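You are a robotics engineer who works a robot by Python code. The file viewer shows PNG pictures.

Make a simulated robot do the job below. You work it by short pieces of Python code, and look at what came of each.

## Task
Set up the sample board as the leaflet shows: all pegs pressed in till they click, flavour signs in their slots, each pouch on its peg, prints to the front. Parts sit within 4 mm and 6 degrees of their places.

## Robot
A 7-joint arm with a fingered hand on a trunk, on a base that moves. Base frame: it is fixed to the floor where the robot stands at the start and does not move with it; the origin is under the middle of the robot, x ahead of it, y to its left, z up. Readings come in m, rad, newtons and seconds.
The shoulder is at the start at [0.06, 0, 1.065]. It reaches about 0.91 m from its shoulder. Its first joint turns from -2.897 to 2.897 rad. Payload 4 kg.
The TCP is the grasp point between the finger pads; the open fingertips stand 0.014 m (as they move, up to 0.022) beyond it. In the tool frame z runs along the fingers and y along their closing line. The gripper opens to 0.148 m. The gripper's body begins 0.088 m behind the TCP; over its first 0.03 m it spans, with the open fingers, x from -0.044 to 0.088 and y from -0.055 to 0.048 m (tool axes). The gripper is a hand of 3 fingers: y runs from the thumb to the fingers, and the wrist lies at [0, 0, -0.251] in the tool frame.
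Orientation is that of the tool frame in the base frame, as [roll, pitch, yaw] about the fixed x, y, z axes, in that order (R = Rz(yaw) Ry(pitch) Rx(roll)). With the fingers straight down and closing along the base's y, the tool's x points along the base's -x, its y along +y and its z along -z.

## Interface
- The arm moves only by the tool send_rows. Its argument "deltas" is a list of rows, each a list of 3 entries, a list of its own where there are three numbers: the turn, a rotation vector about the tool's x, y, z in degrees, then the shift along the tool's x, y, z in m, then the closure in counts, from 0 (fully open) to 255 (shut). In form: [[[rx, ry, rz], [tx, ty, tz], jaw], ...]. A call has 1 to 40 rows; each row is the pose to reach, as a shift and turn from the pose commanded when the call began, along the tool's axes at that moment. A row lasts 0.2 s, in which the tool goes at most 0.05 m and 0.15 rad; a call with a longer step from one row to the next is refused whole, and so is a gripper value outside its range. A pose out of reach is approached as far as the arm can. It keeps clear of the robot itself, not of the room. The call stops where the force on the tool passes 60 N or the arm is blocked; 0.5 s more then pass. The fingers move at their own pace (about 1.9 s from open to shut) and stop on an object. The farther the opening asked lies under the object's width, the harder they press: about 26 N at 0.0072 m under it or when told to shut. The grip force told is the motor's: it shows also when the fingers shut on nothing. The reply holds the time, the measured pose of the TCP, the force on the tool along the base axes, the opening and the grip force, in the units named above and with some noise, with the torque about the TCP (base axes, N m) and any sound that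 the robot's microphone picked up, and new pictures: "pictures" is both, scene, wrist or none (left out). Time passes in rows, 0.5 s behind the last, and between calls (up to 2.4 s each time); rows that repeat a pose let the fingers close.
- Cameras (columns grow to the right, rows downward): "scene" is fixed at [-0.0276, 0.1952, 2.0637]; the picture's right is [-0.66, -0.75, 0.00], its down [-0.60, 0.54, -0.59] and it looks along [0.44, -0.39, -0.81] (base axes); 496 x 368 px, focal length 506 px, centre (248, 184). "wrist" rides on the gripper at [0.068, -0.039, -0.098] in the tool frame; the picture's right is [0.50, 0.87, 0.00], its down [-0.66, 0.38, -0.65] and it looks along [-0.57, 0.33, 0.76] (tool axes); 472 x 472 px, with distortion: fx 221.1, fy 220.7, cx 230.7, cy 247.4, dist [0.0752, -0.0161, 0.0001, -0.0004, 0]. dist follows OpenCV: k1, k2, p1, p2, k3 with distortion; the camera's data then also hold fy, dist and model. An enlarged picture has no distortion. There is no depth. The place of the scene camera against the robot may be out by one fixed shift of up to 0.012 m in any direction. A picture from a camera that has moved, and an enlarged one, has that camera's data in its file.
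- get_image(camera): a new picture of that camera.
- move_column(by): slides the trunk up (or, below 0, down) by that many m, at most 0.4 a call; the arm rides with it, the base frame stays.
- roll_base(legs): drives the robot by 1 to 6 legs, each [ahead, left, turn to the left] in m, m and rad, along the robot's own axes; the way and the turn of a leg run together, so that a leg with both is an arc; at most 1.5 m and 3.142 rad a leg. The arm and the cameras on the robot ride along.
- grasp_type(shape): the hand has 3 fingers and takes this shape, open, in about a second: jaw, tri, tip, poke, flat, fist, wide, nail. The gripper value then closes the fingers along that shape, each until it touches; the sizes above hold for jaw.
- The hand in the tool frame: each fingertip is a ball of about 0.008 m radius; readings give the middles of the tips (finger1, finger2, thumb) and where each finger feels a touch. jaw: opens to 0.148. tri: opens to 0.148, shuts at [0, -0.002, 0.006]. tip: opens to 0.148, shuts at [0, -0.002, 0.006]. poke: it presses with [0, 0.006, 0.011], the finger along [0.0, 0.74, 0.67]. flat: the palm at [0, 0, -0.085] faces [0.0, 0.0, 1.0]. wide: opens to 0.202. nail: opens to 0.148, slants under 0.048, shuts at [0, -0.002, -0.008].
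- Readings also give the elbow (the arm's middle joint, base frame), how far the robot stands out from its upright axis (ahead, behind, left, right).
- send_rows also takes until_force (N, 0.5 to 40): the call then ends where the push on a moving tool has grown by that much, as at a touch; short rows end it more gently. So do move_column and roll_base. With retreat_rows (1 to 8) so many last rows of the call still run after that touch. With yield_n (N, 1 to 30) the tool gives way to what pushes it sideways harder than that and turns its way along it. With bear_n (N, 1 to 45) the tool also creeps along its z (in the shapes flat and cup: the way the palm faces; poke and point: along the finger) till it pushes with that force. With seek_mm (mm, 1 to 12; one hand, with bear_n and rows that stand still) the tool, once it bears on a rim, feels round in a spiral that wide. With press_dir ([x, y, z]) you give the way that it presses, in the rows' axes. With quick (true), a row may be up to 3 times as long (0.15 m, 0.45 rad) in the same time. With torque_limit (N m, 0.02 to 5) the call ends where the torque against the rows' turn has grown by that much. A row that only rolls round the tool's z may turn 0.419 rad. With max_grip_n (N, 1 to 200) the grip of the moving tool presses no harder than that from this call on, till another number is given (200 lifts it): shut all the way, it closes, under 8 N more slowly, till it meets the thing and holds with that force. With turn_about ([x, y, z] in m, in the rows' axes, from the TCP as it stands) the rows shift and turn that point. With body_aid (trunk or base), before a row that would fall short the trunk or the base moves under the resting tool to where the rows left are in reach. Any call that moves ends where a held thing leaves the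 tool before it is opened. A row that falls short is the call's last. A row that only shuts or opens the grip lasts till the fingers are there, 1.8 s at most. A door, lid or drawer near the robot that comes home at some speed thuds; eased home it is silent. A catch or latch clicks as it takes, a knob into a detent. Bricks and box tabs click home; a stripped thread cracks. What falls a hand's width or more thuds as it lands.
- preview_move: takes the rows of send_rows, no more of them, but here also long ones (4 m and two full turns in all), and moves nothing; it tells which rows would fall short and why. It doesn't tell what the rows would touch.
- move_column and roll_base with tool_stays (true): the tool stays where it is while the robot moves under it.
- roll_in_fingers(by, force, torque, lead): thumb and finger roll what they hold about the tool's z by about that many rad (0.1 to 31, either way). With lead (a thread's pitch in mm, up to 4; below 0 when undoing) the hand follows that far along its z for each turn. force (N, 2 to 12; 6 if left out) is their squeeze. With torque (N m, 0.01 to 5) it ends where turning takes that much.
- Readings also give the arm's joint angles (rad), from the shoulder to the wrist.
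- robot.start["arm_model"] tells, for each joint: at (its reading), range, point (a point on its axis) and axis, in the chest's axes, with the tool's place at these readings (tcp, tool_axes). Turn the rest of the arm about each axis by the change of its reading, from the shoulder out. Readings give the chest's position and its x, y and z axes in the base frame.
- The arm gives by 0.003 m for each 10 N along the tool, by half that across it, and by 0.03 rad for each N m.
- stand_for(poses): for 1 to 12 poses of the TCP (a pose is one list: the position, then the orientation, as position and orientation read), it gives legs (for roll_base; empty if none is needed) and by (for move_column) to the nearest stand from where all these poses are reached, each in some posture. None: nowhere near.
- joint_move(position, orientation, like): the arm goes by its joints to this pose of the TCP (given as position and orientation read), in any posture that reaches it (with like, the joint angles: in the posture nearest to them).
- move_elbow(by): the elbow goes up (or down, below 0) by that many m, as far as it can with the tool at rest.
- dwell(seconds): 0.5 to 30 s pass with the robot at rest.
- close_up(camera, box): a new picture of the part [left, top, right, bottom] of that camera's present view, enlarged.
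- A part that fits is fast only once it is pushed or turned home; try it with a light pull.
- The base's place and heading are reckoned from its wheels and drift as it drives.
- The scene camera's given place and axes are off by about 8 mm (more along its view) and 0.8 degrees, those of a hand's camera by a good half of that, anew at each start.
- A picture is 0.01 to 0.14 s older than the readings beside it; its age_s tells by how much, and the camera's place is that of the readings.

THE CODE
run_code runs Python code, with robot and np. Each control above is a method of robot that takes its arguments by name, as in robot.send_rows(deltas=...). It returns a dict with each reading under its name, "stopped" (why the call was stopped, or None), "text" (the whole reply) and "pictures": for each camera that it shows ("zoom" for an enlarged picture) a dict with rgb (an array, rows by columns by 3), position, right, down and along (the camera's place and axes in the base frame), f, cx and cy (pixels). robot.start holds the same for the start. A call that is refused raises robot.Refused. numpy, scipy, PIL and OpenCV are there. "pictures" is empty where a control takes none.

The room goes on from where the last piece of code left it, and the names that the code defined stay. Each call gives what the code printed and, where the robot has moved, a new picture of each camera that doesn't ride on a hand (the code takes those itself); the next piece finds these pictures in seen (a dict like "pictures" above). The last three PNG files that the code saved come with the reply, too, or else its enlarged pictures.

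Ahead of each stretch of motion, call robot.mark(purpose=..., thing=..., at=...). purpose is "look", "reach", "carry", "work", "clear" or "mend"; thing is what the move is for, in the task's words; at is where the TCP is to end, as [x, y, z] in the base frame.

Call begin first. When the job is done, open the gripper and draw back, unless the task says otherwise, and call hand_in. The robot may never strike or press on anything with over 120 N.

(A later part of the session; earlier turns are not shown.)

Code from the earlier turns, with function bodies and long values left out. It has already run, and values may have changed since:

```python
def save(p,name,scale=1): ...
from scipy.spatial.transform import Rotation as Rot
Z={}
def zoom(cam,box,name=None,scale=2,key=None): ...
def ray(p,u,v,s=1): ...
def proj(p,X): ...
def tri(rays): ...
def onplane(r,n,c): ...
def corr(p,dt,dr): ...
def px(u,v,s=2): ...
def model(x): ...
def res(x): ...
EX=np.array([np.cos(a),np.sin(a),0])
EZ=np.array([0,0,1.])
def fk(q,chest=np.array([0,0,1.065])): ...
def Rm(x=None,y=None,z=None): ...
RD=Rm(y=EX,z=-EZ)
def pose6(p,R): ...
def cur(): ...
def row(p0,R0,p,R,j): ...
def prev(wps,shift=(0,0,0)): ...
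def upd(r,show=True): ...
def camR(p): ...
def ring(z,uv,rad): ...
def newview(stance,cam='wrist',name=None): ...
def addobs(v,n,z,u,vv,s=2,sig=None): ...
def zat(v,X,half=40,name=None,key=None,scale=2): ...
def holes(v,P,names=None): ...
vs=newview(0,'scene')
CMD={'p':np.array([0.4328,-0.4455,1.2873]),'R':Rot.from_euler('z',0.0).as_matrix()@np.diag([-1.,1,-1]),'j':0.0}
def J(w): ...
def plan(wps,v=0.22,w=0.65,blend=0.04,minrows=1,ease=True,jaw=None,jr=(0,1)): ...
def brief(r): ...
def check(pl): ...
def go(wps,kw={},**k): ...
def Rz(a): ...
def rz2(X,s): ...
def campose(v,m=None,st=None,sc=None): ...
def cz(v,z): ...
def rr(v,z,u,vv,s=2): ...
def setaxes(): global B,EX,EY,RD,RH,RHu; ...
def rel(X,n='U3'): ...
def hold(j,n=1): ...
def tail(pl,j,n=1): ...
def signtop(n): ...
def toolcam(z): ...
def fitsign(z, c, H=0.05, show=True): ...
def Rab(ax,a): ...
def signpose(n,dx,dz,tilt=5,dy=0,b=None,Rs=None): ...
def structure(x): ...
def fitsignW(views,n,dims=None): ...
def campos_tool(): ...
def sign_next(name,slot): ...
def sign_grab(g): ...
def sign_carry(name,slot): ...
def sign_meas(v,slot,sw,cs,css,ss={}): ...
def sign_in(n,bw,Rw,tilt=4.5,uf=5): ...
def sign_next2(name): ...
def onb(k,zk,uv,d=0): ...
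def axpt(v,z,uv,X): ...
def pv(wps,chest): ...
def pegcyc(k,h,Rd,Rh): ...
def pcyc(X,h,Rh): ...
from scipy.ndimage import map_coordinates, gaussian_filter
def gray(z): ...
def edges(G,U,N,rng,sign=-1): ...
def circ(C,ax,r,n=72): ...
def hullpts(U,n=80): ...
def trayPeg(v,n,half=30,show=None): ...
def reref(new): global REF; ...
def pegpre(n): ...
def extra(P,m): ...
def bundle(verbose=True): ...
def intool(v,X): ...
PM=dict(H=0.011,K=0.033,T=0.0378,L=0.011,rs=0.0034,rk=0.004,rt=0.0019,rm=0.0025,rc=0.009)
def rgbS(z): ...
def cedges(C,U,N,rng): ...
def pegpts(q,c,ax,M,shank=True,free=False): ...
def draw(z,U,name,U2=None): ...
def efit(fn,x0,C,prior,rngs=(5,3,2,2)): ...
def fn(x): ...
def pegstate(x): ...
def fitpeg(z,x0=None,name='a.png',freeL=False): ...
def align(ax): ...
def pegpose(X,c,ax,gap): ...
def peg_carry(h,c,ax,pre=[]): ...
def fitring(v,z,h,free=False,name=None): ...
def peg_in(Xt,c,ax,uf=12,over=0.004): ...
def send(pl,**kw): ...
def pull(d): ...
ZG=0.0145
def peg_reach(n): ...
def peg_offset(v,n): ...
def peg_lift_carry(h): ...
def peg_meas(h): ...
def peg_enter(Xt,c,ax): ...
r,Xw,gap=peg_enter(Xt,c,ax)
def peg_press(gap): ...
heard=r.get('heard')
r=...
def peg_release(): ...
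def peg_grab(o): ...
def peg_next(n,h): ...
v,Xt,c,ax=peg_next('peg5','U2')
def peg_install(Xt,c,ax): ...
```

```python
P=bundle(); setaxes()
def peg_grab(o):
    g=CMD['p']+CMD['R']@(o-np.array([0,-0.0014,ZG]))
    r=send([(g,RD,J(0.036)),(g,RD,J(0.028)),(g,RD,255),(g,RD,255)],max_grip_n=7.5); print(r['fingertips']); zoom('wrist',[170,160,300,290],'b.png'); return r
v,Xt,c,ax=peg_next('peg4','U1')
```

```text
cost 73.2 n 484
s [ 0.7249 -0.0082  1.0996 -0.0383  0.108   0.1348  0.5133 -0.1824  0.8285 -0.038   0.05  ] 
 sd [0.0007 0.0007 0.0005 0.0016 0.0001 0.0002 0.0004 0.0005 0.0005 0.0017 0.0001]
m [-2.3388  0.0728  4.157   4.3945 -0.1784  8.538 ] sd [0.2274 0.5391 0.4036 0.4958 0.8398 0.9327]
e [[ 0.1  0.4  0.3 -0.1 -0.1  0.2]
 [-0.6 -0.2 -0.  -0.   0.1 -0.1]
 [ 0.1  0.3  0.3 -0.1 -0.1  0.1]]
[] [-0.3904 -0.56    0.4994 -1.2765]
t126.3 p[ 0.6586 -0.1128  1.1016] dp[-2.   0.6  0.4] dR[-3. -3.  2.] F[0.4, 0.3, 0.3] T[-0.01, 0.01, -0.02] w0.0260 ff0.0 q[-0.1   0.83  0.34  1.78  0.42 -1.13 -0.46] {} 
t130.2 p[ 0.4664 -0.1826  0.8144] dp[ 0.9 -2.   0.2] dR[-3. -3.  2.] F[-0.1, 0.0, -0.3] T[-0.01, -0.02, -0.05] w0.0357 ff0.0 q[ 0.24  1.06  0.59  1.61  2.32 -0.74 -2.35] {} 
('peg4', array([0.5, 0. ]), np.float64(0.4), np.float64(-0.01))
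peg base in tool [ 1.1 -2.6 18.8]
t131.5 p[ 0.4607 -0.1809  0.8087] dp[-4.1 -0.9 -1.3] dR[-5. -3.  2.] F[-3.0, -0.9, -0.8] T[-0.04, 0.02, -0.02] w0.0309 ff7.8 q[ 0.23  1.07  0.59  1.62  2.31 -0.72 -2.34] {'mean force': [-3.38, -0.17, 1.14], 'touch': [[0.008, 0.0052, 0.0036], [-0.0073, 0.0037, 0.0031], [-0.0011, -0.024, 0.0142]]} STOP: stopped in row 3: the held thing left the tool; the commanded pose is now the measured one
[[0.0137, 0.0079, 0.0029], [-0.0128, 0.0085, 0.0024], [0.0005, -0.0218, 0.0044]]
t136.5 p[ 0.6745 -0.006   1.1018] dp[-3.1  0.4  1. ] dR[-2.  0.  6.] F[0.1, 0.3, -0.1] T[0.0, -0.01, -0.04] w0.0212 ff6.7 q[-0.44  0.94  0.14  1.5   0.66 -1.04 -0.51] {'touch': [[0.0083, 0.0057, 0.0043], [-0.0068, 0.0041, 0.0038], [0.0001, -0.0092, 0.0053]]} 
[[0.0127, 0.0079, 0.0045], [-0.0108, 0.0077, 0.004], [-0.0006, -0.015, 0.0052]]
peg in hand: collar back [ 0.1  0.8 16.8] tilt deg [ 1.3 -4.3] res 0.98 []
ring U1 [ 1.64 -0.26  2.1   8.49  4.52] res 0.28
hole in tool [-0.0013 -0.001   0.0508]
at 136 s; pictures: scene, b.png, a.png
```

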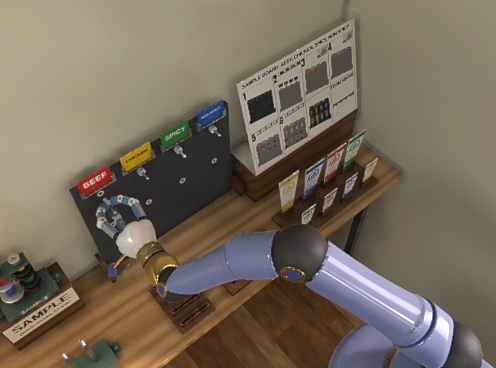

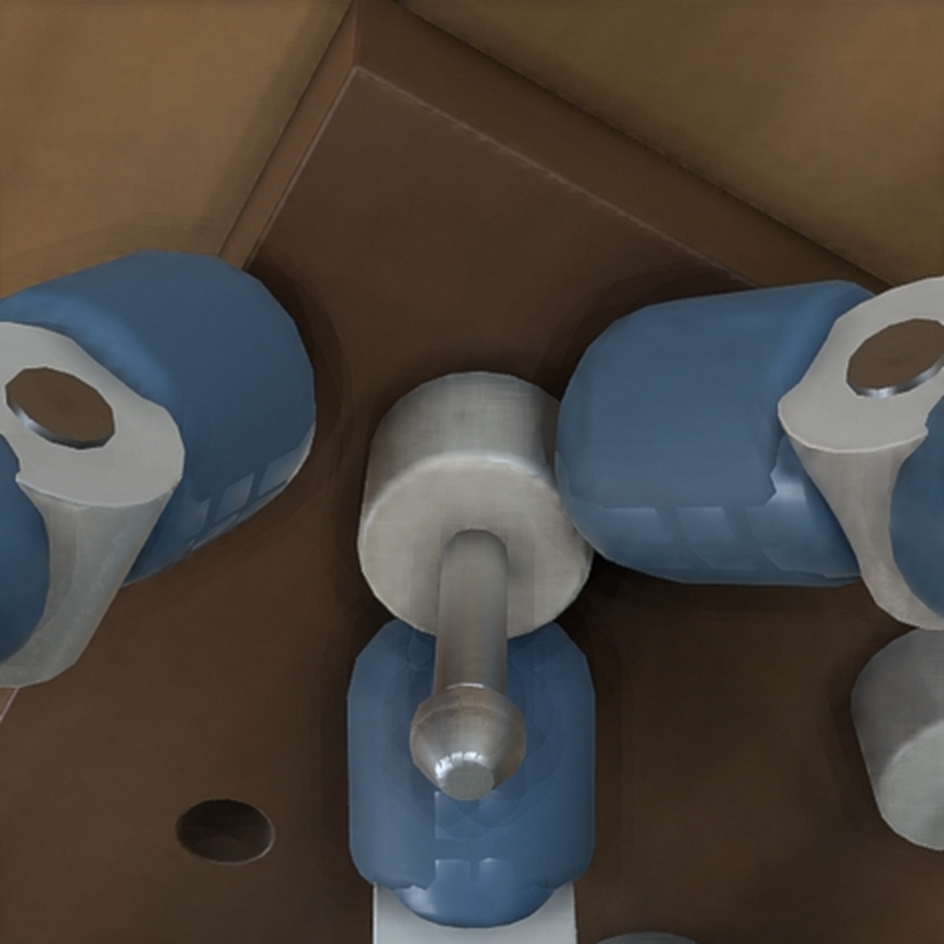

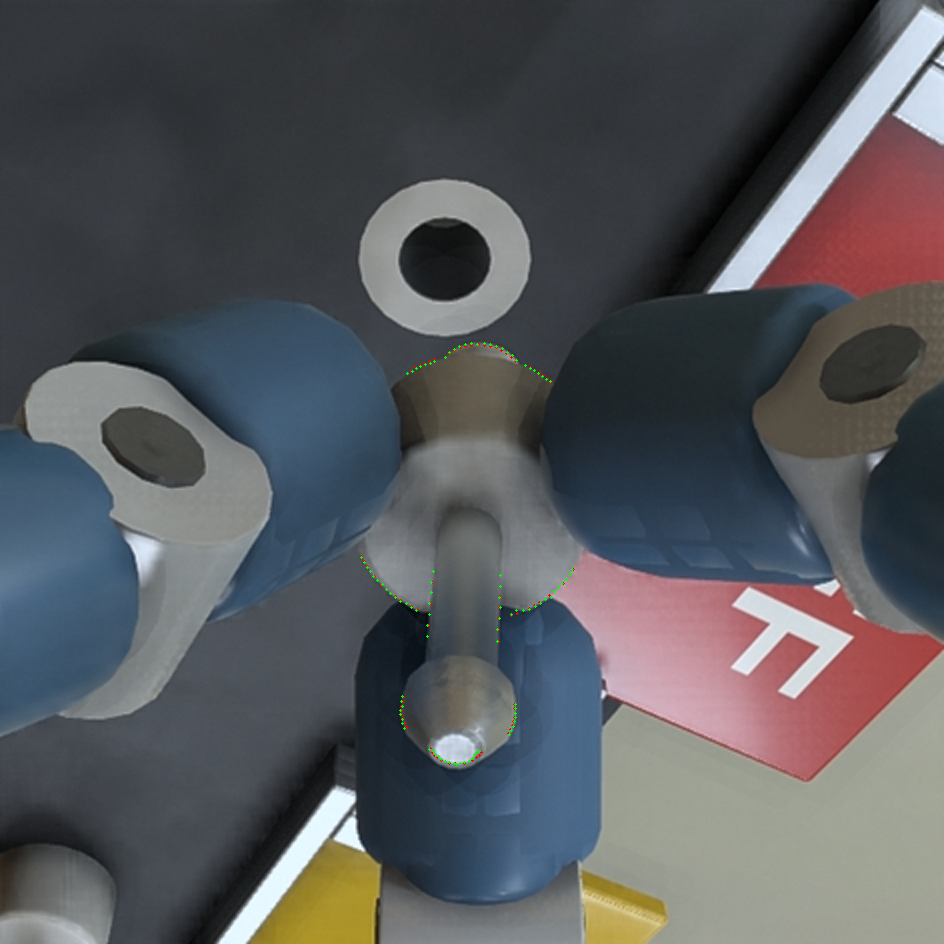

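```python
def fitpeg(z,name='a.png',show=True):
    q=toolcam(z); C=rgbS(z)
    def fn(x): return pegpts(q,*pegstate(x),PM)
    Gy,Gx=zip(*[np.gradient(gaussian_filter(G,0.6)) for G in C])
    def score(U,N,wl):
        co=[U[...,1]-.5,U[...,0]-.5]
        return (np.sqrt(sum((map_coordinates(gx,co,order=1)*N[:,0]+map_coordinates(gy,co,order=1)*N[:,1])**2 for gx,gy in zip(Gx,Gy))).clip(0,10)*wl).sum(-1)
    D=np.mgrid[-20:21:1.5,-20:21:1.5].reshape(2,-1).T; base=np.array([0,-0.001,0.006]); cand=[]
    for a in np.arange(-0.16,0.161,0.016):
        for b in np.arange(-0.16,0.161,0.016):
            U,N,lab=fn(np.r_[base,a,b]); sc=score(U[None]+D[:,None,:],N,1.0); k=sc.argmax(); cand.append((sc[k],a,b,D[k]))
    cand.sort(key=lambda t:-t[0]); best=None
    for _,a,b,d in cand[:12]:
        X=onplane(ray(q,*(proj(q,base)+d)),[0,0,1.],base[2])
        x,s,E,lab=efit(fn,np.r_[X,a,b],C,lambda y:np.r_[y[0]/0.001,(y[2]-0.006)/0.0015],rngs=(3,2,2))
        U,N,lab=fn(x); sc=score(U,N,1.0)-3*s.cost
        if best is None or sc>best[0]: best=(sc,x,s,E)
    _,x,s,E=best; draw(z,fn(x)[0],name,E); c,ax=pegstate(x)
    print('peg in hand: collar back',np.round(c*1000,1),'tilt deg',np.round(np.degrees(x[3:5]),1),'res',round(float(np.median(np.abs(s.fun))),2))
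    return c,ax,x
c,ax,x=fitpeg(Z['wH']); print(np.round((c-ax*0.0113)*1000,1))
z=zoom('wrist',[195,180,275,275],'b.png')
u=proj(vs['pic'],CMD['p']+EX*0.01); zoom('scene',[u[0]-30,u[1]-30,u[0]+30,u[1]+30],'c.png',key='sH')
```

```text
peg in hand: collar back [ 0.   0.9 17. ] tilt deg [ 0.5 -4. ] res 0.66
[-0.1  1.7 28.3]
at 136 s; pictures: a.png, b.png, c.png
```

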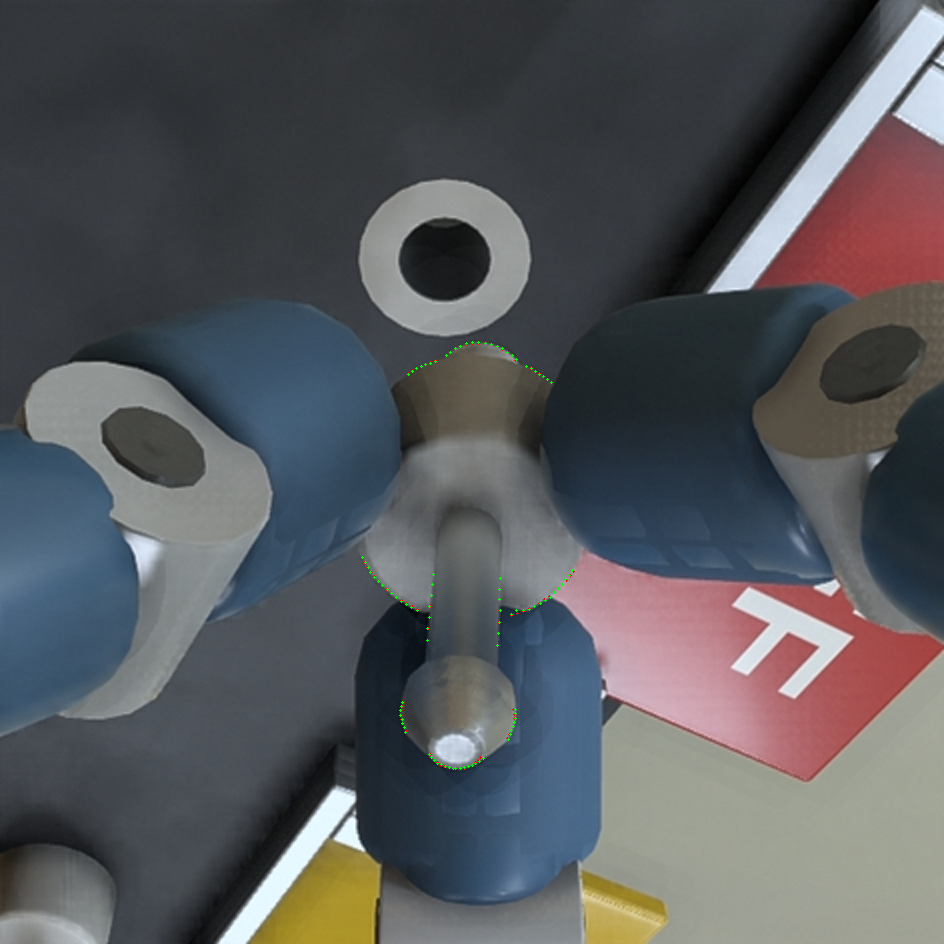

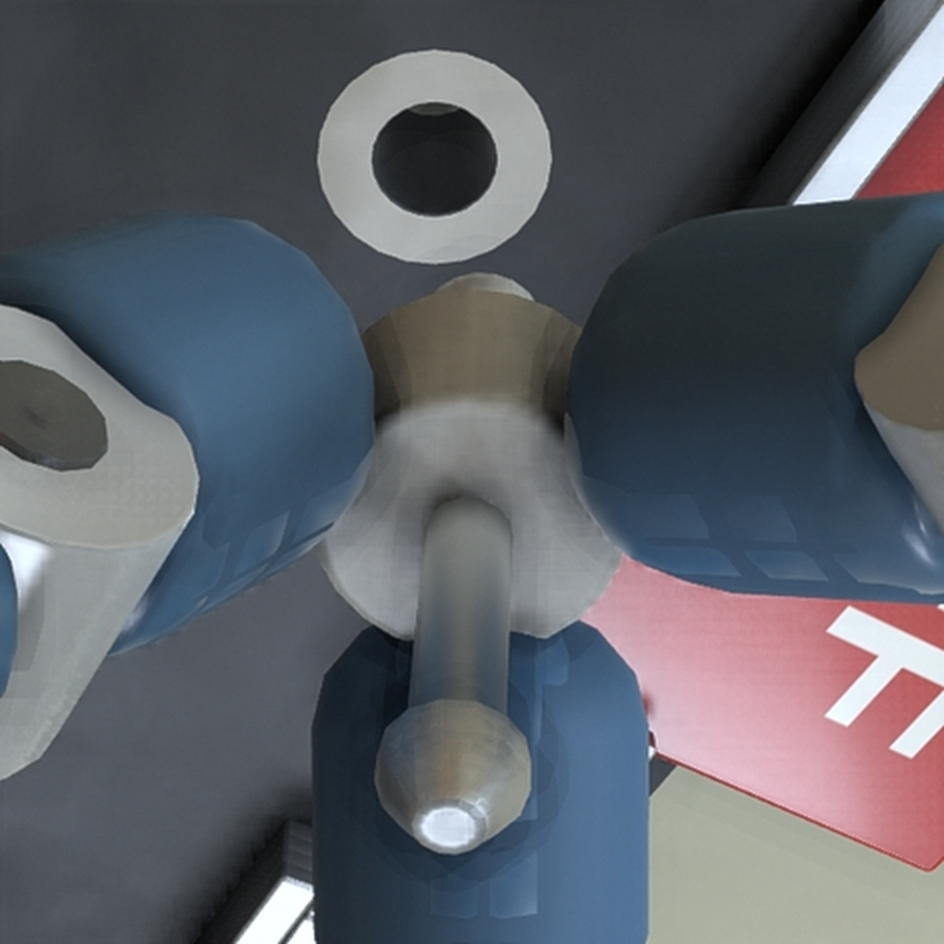

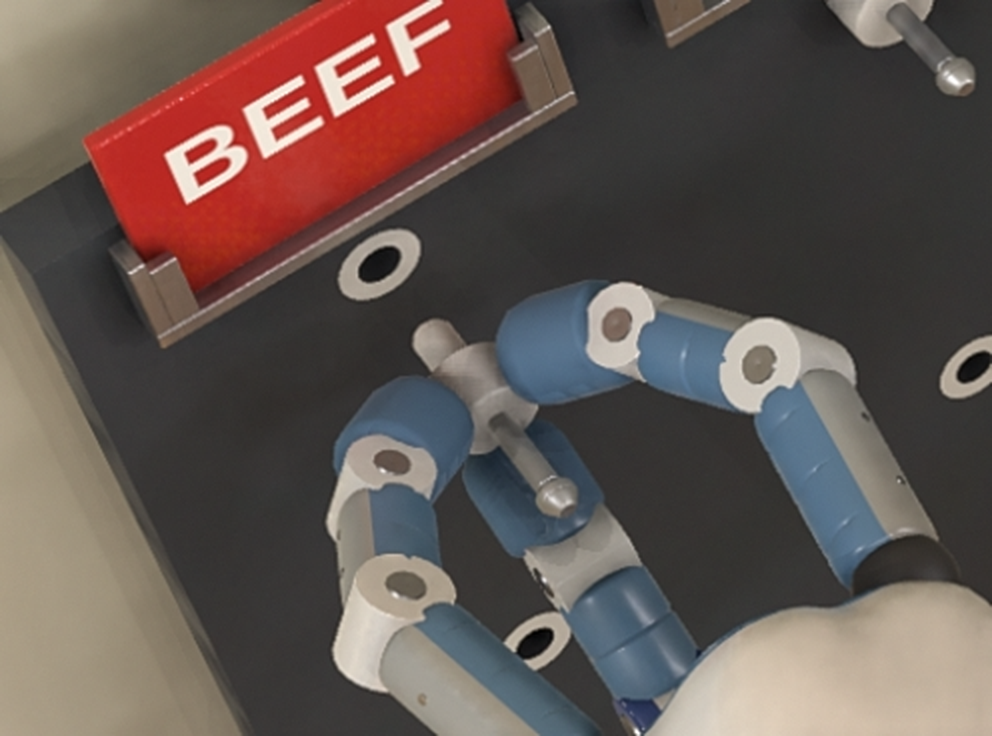

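```python
def peg_enter(Xt,c,ax):
    Xw=CMD['p']+CMD['R']@Xt
    w=[pegpose(Xw,c,ax,g) for g in (0.017,0.002)]
    robot.mark(purpose='work',thing='peg',at=list(map(float,pegpose(Xw,c,ax,0)[0])))
    pl=plan(w,v=0.022,blend=0.002,ease=False); assert check(pl)
    r=send(pl,until_force=5); gap=(Xw-CMD['p']-CMD['R']@c)@EX; print(r['fingertips'],'gap cmd',round(gap*1000,1)); return r,Xw,gap
def peg_press(gap):
    pl=plan([(CMD['p']+EX*(gap+0.0095),CMD['R'])],v=0.012,ease=False); r=send(pl,until_force=24,max_grip_n=13); print(r['fingertips'])
    return r
print(peg_install(Xt,c,ax))
```

```text
t138.9 p[ 0.7037 -0.0073  1.1007] dp[-4.7  1.6 -0.3] dR[-5. -2.  4.] F[-1.4, -1.0, 0.3] T[-0.03, 0.02, -0.01] w0.0220 ff7.4 q[-0.42  0.96  0.14  1.38  0.71 -0.89 -0.59] {'touch': [[0.0072, 0.0049, 0.0042], [-0.0068, 0.0044, 0.0039], [0.0016, -0.0093, 0.0053]]} STOP: stopped in row 8: the force on the tool changed by as much as was asked; the commanded pose now lies on the row's line, as far along as the tool got
[[0.0127, 0.0079, 0.0045], [-0.0107, 0.0068, 0.0023], [-0.0004, -0.0151, 0.0043]] gap cmd 6.4
t140.7 p[ 0.712  -0.0073  1.1   ] dp[-7.9  2.  -1. ] dR[-5. -0.  6.] F[-19.0, -1.3, 0.5] T[-0.01, 0.01, -0.02] w0.0232 ff13.3 q[-0.41  0.99  0.13  1.33  0.71 -0.86 -0.61] {'touch': [[0.0073, 0.0054, 0.0033], [-0.0071, 0.0045, 0.0023], [0.0008, -0.0082, 0.0033]], 'heard': 'snap'} 
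[[0.012, 0.0071, 0.0031], [-0.0119, 0.0057, 0.0034], [-0.0002, -0.0133, 0.0037]]
t141.7 p[ 0.7101 -0.0084  1.0998] dp[ 2.1  0.5 -1.2] dR[-5. -2.  4.] F[2.7, 0.4, 1.5] T[0.0, 0.02, 0.0] w0.0221 ff13.6 q[-0.42  0.97  0.13  1.36  0.71 -0.87 -0.59] {'touch': [[0.0085, 0.0051, 0.0042], [-0.0072, 0.0053, 0.0045], [0.001, -0.0091, 0.0041]]} 
True
at 142 s; pictures: scene, b.png, a.png
```

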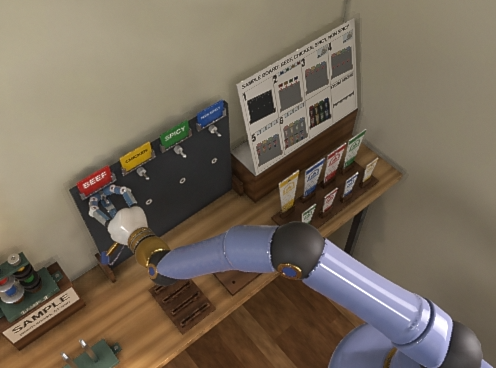

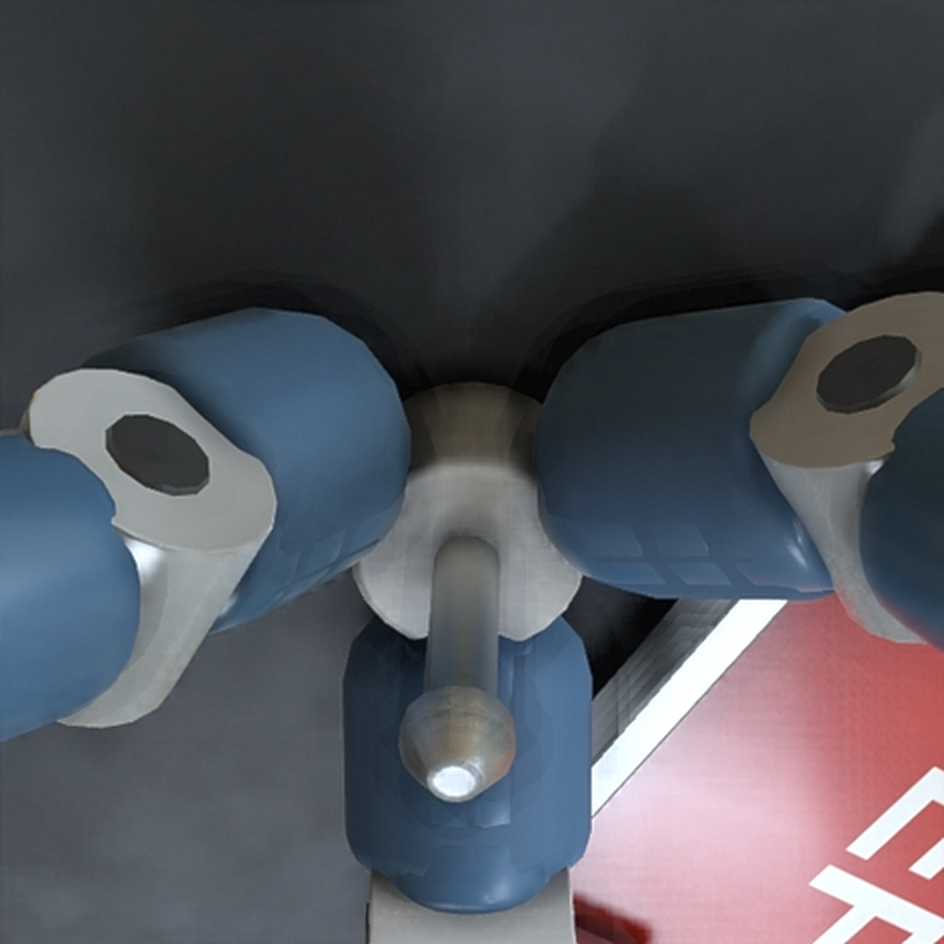

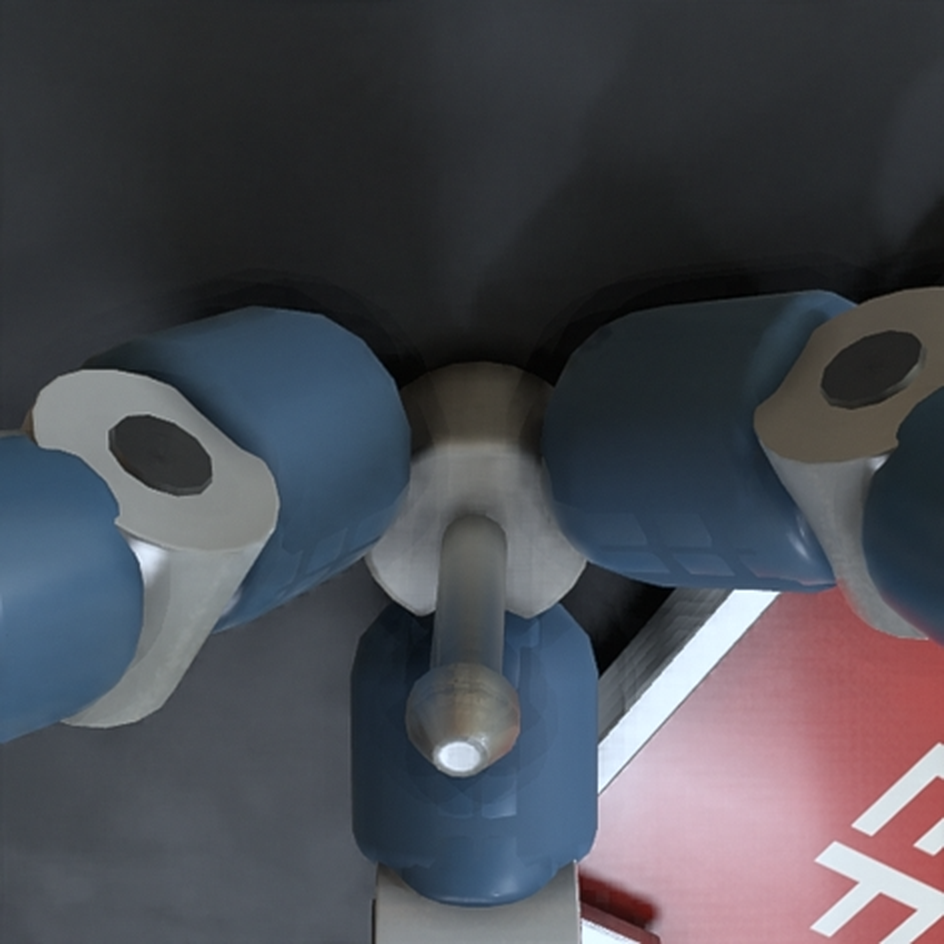

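```python
ZG=0.016
def peg_grab(o):
    g=CMD['p']+CMD['R']@(o-np.array([0,-0.0012,ZG]))
    r=send([(g,RD,J(0.036)),(g,RD,J(0.03)),(g,RD,255),(g,RD,255)],max_grip_n=10); print(r['fingertips']); zoom('wrist',[170,160,300,290],'b.png'); return r
def peg_next(n,h):
    peg_release(); v=peg_reach(n); o=peg_offset(v,n); assert np.linalg.norm(o-np.array([0,-0.002,0.020]))<0.005
    r=peg_grab(o); assert r.get('touch') and all(t is not None and np.hypot(t[0],t[1])<0.0135 and t[2]<0.009 for t in r['touch']),'touch'
    return peg_lift_carry(h)
v,Xt,c,ax=peg_next('peg0','L1')
```

```text
t143.4 p[ 0.6639 -0.0073  1.1013] dp[-0.2 -0.1 -1.6] dR[-5. -2.  4.] F[-0.4, 0.7, -0.4] T[-0.03, -0.01, 0.02] w0.0264 ff0.0 q[-0.44  0.88  0.14  1.56  0.7  -0.98 -0.53] {} 
t147.1 p[ 0.5148 -0.1832  0.8169] dp[-0.7 -0.7  1.2] dR[-5. -4.  1.] F[-0.5, 0.2, 0.4] T[0.02, -0.02, 0.0] w0.0353 ff0.1 q[ 0.2   1.16  0.59  1.36  2.39 -0.86 -2.49] {} 
('peg0', array([-0.2, -0.6]), np.float64(0.3), np.float64(-0.08))
peg base in tool [ 1.7 -3.3 19.1]
t148.9 p[ 0.5136 -0.1803  0.8133] dp[0.1 0.8 0.8] dR[-5. -6.  1.] F[0.3, 0.3, -0.1] T[0.0, 0.01, 0.01] w0.0149 ff7.0 q[ 0.19  1.16  0.59  1.36  2.39 -0.84 -2.48] {'mean force': [0.05, -0.02, 0.36], 'touch': [[0.0071, 0.0036, 0.0052], [-0.0074, 0.0049, 0.0057], [0.0, -0.0091, 0.0057]]} 
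[[0.012, 0.0069, 0.0052], [-0.0117, 0.0075, 0.0063], [-0.0002, -0.0154, 0.0063]]
t153.4 p[ 0.6773 -0.0054  0.9644] dp[-0.3  1.  -1.6] dR[-3. -1. -0.] F[0.0, 0.0, -0.1] T[0.01, 0.0, 0.02] w0.0137 ff7.1 q[-0.53  1.26  0.01  1.33  0.64 -1.12 -0.34] {'touch': [[0.0053, 0.0048, 0.0057], [-0.0083, 0.0045, 0.0061], [-0.0005, -0.0086, 0.006]]} 
[[0.0115, 0.0068, 0.0053], [-0.0117, 0.0075, 0.0063], [-0.0002, -0.0154, 0.0063]]
peg in hand: collar back [-1.  -0.2 17.9] tilt deg [-1.5  0.1] res 0.41
ring L1 [1.91 0.69 0.62 8.5  4.49] res 0.27
hole in tool [-0.0013  0.0004  0.0483]
at 153 s; pictures: scene, b.png, a.png
```

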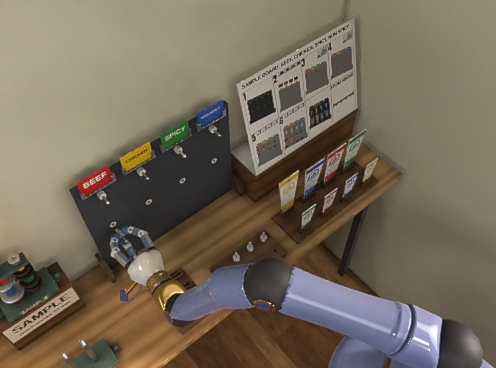

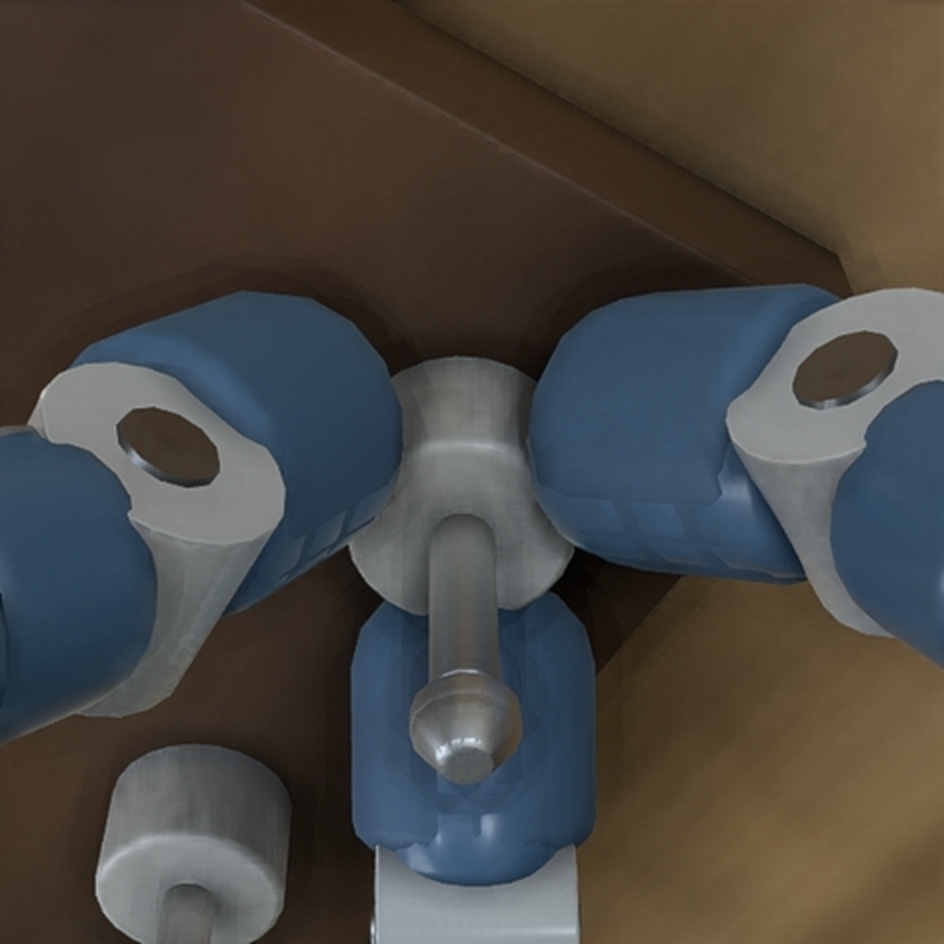

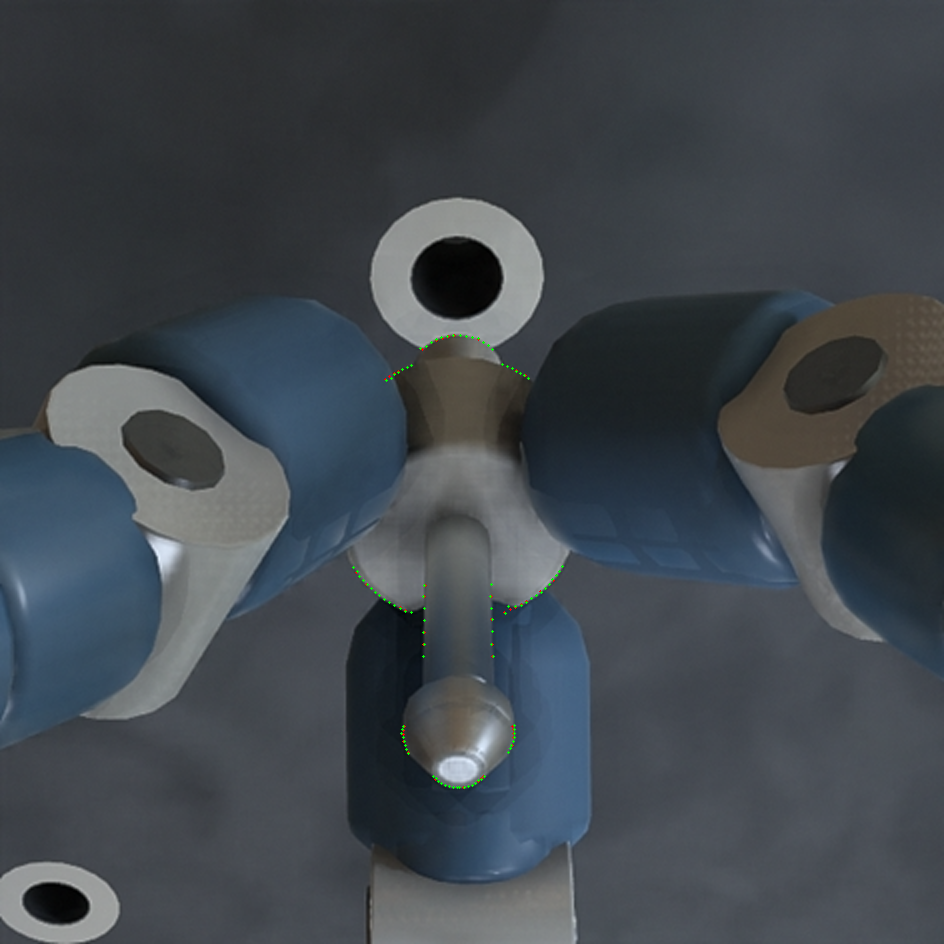

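```python
print(peg_install(Xt,c,ax))
```

```text
t155.7 p[ 0.7029 -0.0074  0.9653] dp[-3.3 -0.7 -0.8] dR[-7.  1.  6.] F[-1.6, -0.3, 0.4] T[-0.04, -0.01, 0.0] w0.0136 ff9.4 q[-0.51  1.31  0.01  1.19  0.68 -1.05 -0.4 ] {'touch': [[0.0059, 0.004, 0.0048], [-0.0075, 0.0054, 0.0062], [-0.0006, -0.0092, 0.0064]]} STOP: stopped in row 7: the force on the tool changed by as much as was asked; the commanded pose now lies on the row's line, as far along as the tool got
[[0.0115, 0.0068, 0.0053], [-0.0117, 0.0075, 0.0063], [-0.0002, -0.0154, 0.0063]] gap cmd 4.0
t157.2 p[ 0.7103 -0.0066  0.9664] dp[-7.4  0.5  0.3] dR[-7.  3.  6.] F[-15.1, -1.0, -1.2] T[-0.01, 0.01, -0.07] w0.0153 ff12.9 q[-0.5   1.33  0.01  1.14  0.68 -1.02 -0.42] {'touch': [[0.0055, 0.0043, 0.0039], [-0.0081, 0.0042, 0.0058], [-0.0014, -0.0104, 0.0059]], 'heard': 'snap'} 
[[0.0109, 0.007, 0.0041], [-0.0117, 0.0075, 0.0063], [0.0008, -0.0135, 0.0048]]
t158.2 p[ 0.7081 -0.0065  0.9656] dp[ 0.2  0.2 -0.5] dR[-7. -0.  9.] F[3.3, 0.5, 0.6] T[0.0, -0.03, 0.02] w0.0145 ff11.0 q[-0.51  1.32  0.01  1.16  0.68 -1.04 -0.41] {'touch': [[0.0071, 0.0043, 0.0055], [-0.0085, 0.0052, 0.0062], [-0.0007, -0.0088, 0.0054]]} 
True
at 158 s; pictures: scene, b.png, a.png
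```

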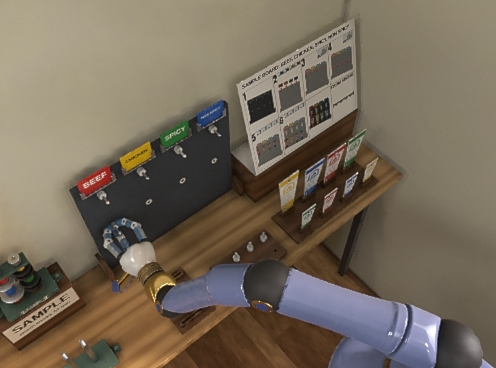

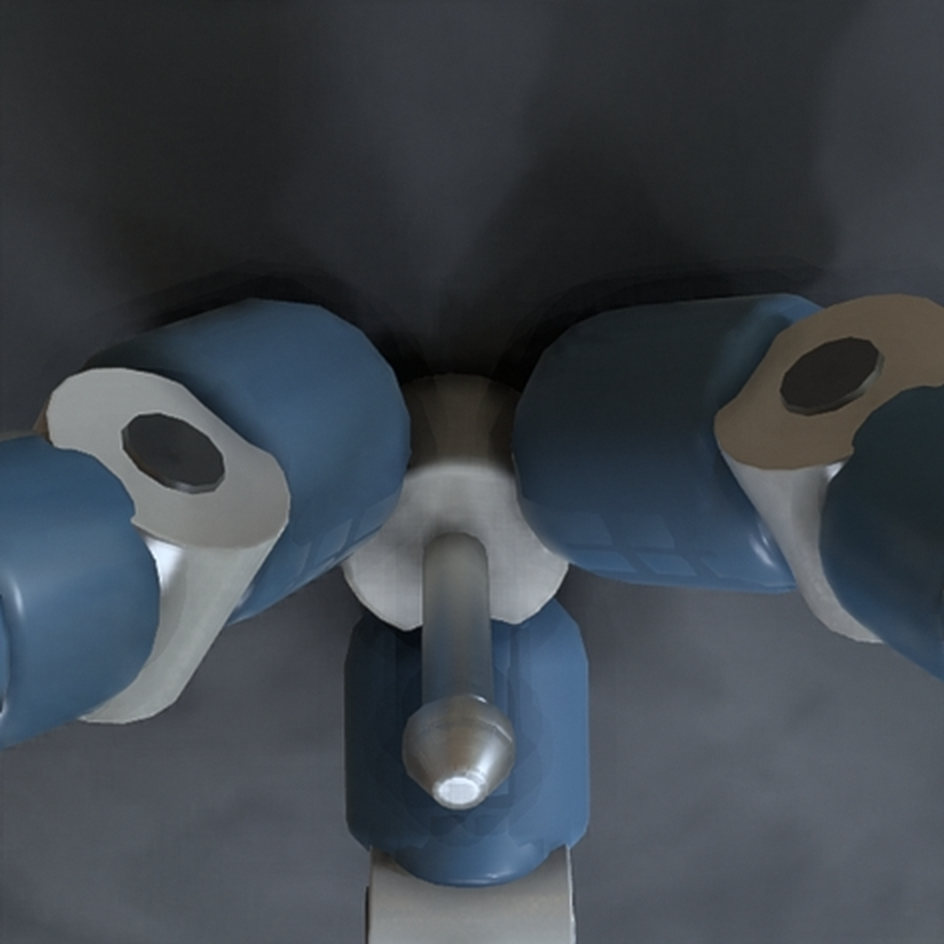

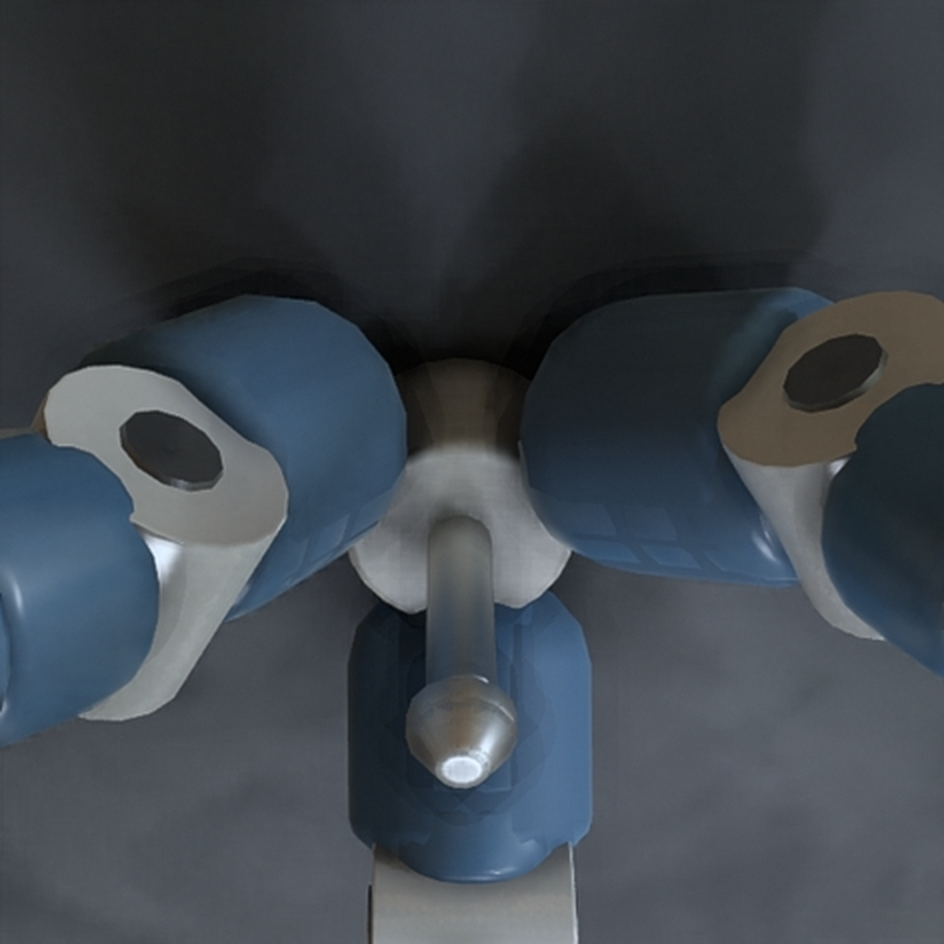

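```python
CMD['R']=Rot.from_rotvec([-0.004,0,0.002]).as_matrix()@CMD['R']
v,Xt,c,ax=peg_next('peg1','L2')
```

```text
t159.8 p[ 0.6609 -0.004   0.9666] dp[-3.   1.  -0.3] dR[-3.  2.  8.] F[0.0, 1.0, -0.2] T[0.0, 0.03, 0.0] w0.0274 ff0.0 q[-0.55  1.24  0.02  1.38  0.68 -1.16 -0.34] {} 
t163.7 p[ 0.5143 -0.2322  0.8156] dp[ 0.7  0.3 -0.1] dR[-3. -1.  2.] F[0.3, 0.0, 0.5] T[0.0, -0.02, 0.03] w0.0365 ff0.2 q[-0.51  1.19 -0.74  1.4   0.91  0.9  -0.45] {} 
('peg1', array([-0.5,  0.1]), np.float64(0.35), np.float64(-0.05))
peg base in tool [ 1.1 -2.6 19.8]
t166.1 p[ 0.5119 -0.2318  0.8124] dp[-0.4 -0.1  0.5] dR[-3. -2. -0.] F[-1.5, -0.1, 0.3] T[0.04, 0.02, 0.01] w0.0120 ff9.8 q[-0.51  1.2  -0.73  1.4   0.92  0.89 -0.45] {'mean force': [-0.67, -0.21, 0.5], 'touch': [[0.0073, 0.0045, 0.0055], [-0.0072, 0.0041, 0.0064], [0.0001, -0.0086, 0.0059]]} 
[[0.0117, 0.0074, 0.0062], [-0.0121, 0.0072, 0.0061], [-0.0005, -0.0136, 0.0062]]
t170.9 p[ 0.673  -0.1129  0.9649] dp[-0.5  1.5 -1.1] dR[-1. -2. -1.] F[0.5, 0.3, -0.1] T[0.02, -0.02, 0.0] w0.0121 ff10.5 q[-0.24  1.18  0.15  1.57  0.35 -1.24 -0.26] {'touch': [[0.0081, 0.0059, 0.0057], [-0.0072, 0.0038, 0.0058], [0.001, -0.0091, 0.0055]]} 
[[0.0117, 0.0074, 0.0062], [-0.0122, 0.0062, 0.0069], [-0.0005, -0.0136, 0.0062]]
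peg in hand: collar back [-0.1  0.2 16.9] tilt deg [ 0.6 -0.9] res 0.43
ring L2 [ 1.36 -0.46  0.19  8.5   4.51] res 0.3
hole in tool [-0.0006 -0.0006  0.0471]
at 171 s; pictures: scene, b.png, a.png
```

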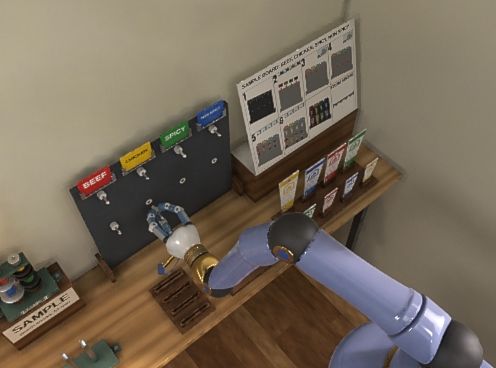

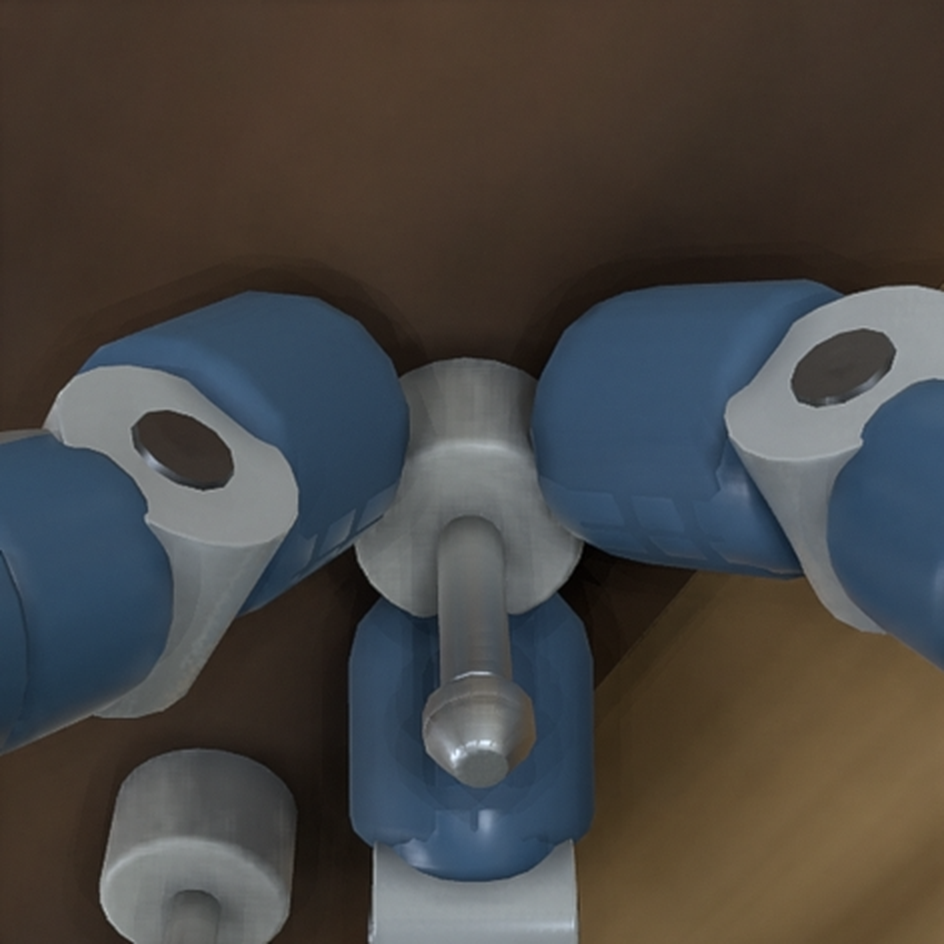

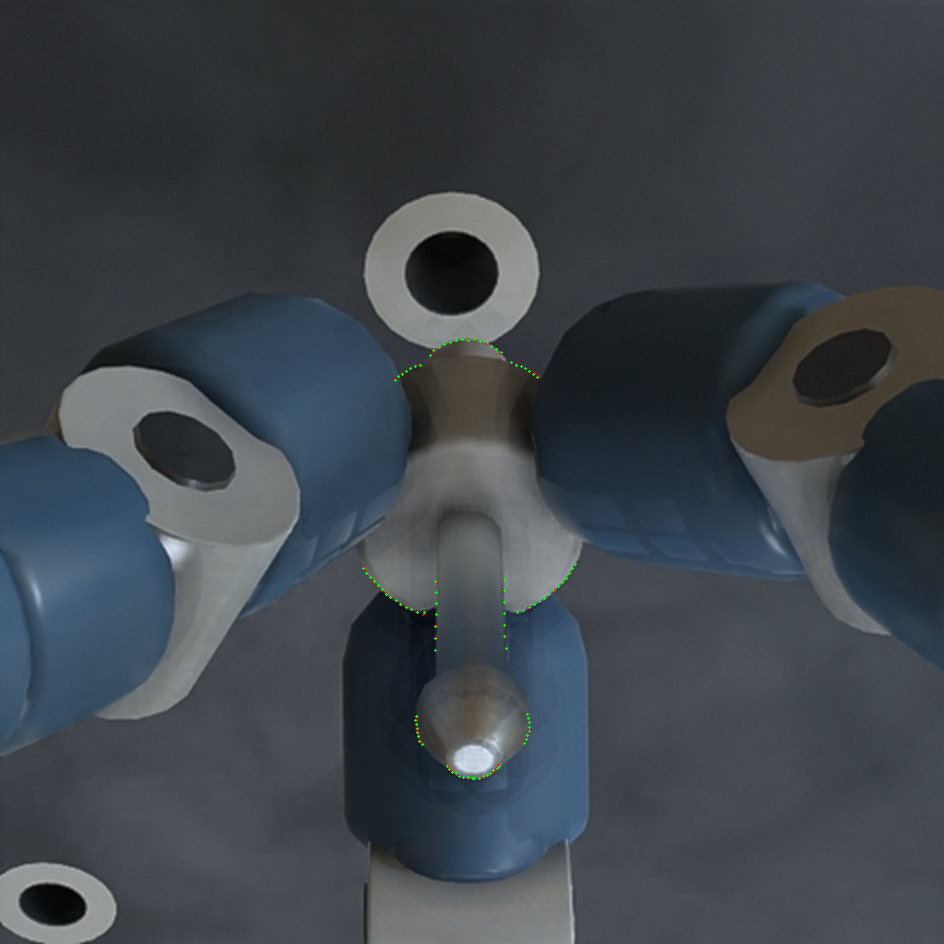

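```python
ok=peg_install(Xt,c,ax); print(ok)
if ok: v,Xt,c,ax=peg_next('peg2','L3')
```

```text
t173.1 p[ 0.6995 -0.1168  0.9648] dp[-2.6 -0.9 -0.3] dR[-2. -6. -2.] F[-2.0, 0.5, 1.2] T[-0.01, -0.01, 0.0] w0.0126 ff9.9 q[-0.22  1.21  0.14  1.47  0.34 -1.15 -0.27] {'touch': [[0.008, 0.0049, 0.0054], [-0.0071, 0.004, 0.0054], [0.0015, -0.0096, 0.0065]]} STOP: stopped in row 7: the force on the tool changed by as much as was asked; the commanded pose now lies on the row's line, as far along as the tool got
[[0.012, 0.0066, 0.0051], [-0.0122, 0.0062, 0.0069], [-0.0005, -0.0136, 0.0062]] gap cmd 4.7
t174.8 p[ 0.7064 -0.1155  0.9639] dp[-7.1  0.8 -1.2] dR[-0.  0. -1.] F[-17.6, -1.7, 0.7] T[-0.05, 0.06, -0.02] w0.0141 ff12.9 q[-0.22  1.22  0.14  1.43  0.34 -1.12 -0.28] {'touch': [[0.0082, 0.0049, 0.006], [-0.007, 0.0048, 0.0057], [0.0003, -0.0097, 0.0083]], 'heard': 'snap'} 
[[0.012, 0.0066, 0.0051], [-0.0118, 0.0078, 0.0054], [-0.0005, -0.0147, 0.0051]]
t175.7 p[ 0.7053 -0.1178  0.9645] dp[ 2.9 -1.9 -0.6] dR[-1. -5. -3.] F[3.8, 1.7, 0.8] T[-0.03, -0.03, 0.0] w0.0131 ff12.9 q[-0.22  1.21  0.14  1.45  0.33 -1.14 -0.28] {'touch': [[0.0081, 0.0056, 0.0062], [-0.0068, 0.0043, 0.0064], [0.0005, -0.009, 0.0064]]} 
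True
t177.3 p[ 0.6582 -0.1145  0.9656] dp[-0.2 -0.3 -0.8] dR[-1. -5. -3.] F[0.8, -0.1, -0.2] T[0.0, -0.01, -0.03] w0.0269 ff0.1 q[-0.24  1.15  0.14  1.64  0.35 -1.27 -0.25] {} 
t181.3 p[ 0.5126 -0.2836  0.8154] dp[ 0.9 -1.2 -0.3] dR[ 2.  3. -1.] F[0.7, -0.1, 0.2] T[0.02, 0.05, -0.02] w0.0354 ff0.0 q[-0.25  1.09 -0.44  1.41  0.57  0.77 -0.36] {} 
('peg2', array([-0.7,  0.1]), np.float64(0.39), np.float64(0.02))
peg base in tool [ 0.9 -2.3 20.1]
t183.1 p[ 0.5116 -0.2838  0.8112] dp[ 1.  -1.8 -0.4] dR[ 2.  1. -1.] F[0.6, -0.1, -1.0] T[0.01, 0.01, -0.03] w0.0201 ff10.1 q[-0.25  1.1  -0.43  1.41  0.58  0.76 -0.36] {'mean force': [-0.23, -0.01, 0.22], 'touch': [[0.0074, 0.0031, 0.004], [-0.0078, 0.0021, 0.0039], [-0.0001, -0.0103, 0.005]]} 
[[0.0104, 0.0075, 0.004], [-0.012, 0.0066, 0.0038], [-0.0004, -0.0159, 0.0044]]
t187.6 p[ 0.6692 -0.2214  0.9661] dp[-0.2  1.   0.1] dR[-0. -4. -3.] F[0.5, -0.3, -0.4] T[-0.02, -0.01, -0.01] w0.0202 ff9.8 q[ 0.21  1.2   0.42  1.7  -0.   -1.29 -0.39] {'touch': [[0.0062, 0.0022, 0.0042], [-0.0077, 0.0038, 0.0037], [-0.0011, -0.0119, 0.0045]]} 
[[0.0108, 0.0059, 0.0043], [-0.0126, 0.0067, 0.0037], [0.0, -0.0173, 0.0049]]
peg in hand: collar back [-1.2 -2.  16. ] tilt deg [-1.  -2.2] res 0.64
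ring L3 [ 0.63 -0.95  0.6   8.5   4.5 ] res 0.3
hole in tool [-0.0004 -0.0014  0.0475]
at 188 s; pictures: scene, b.png, a.png
```

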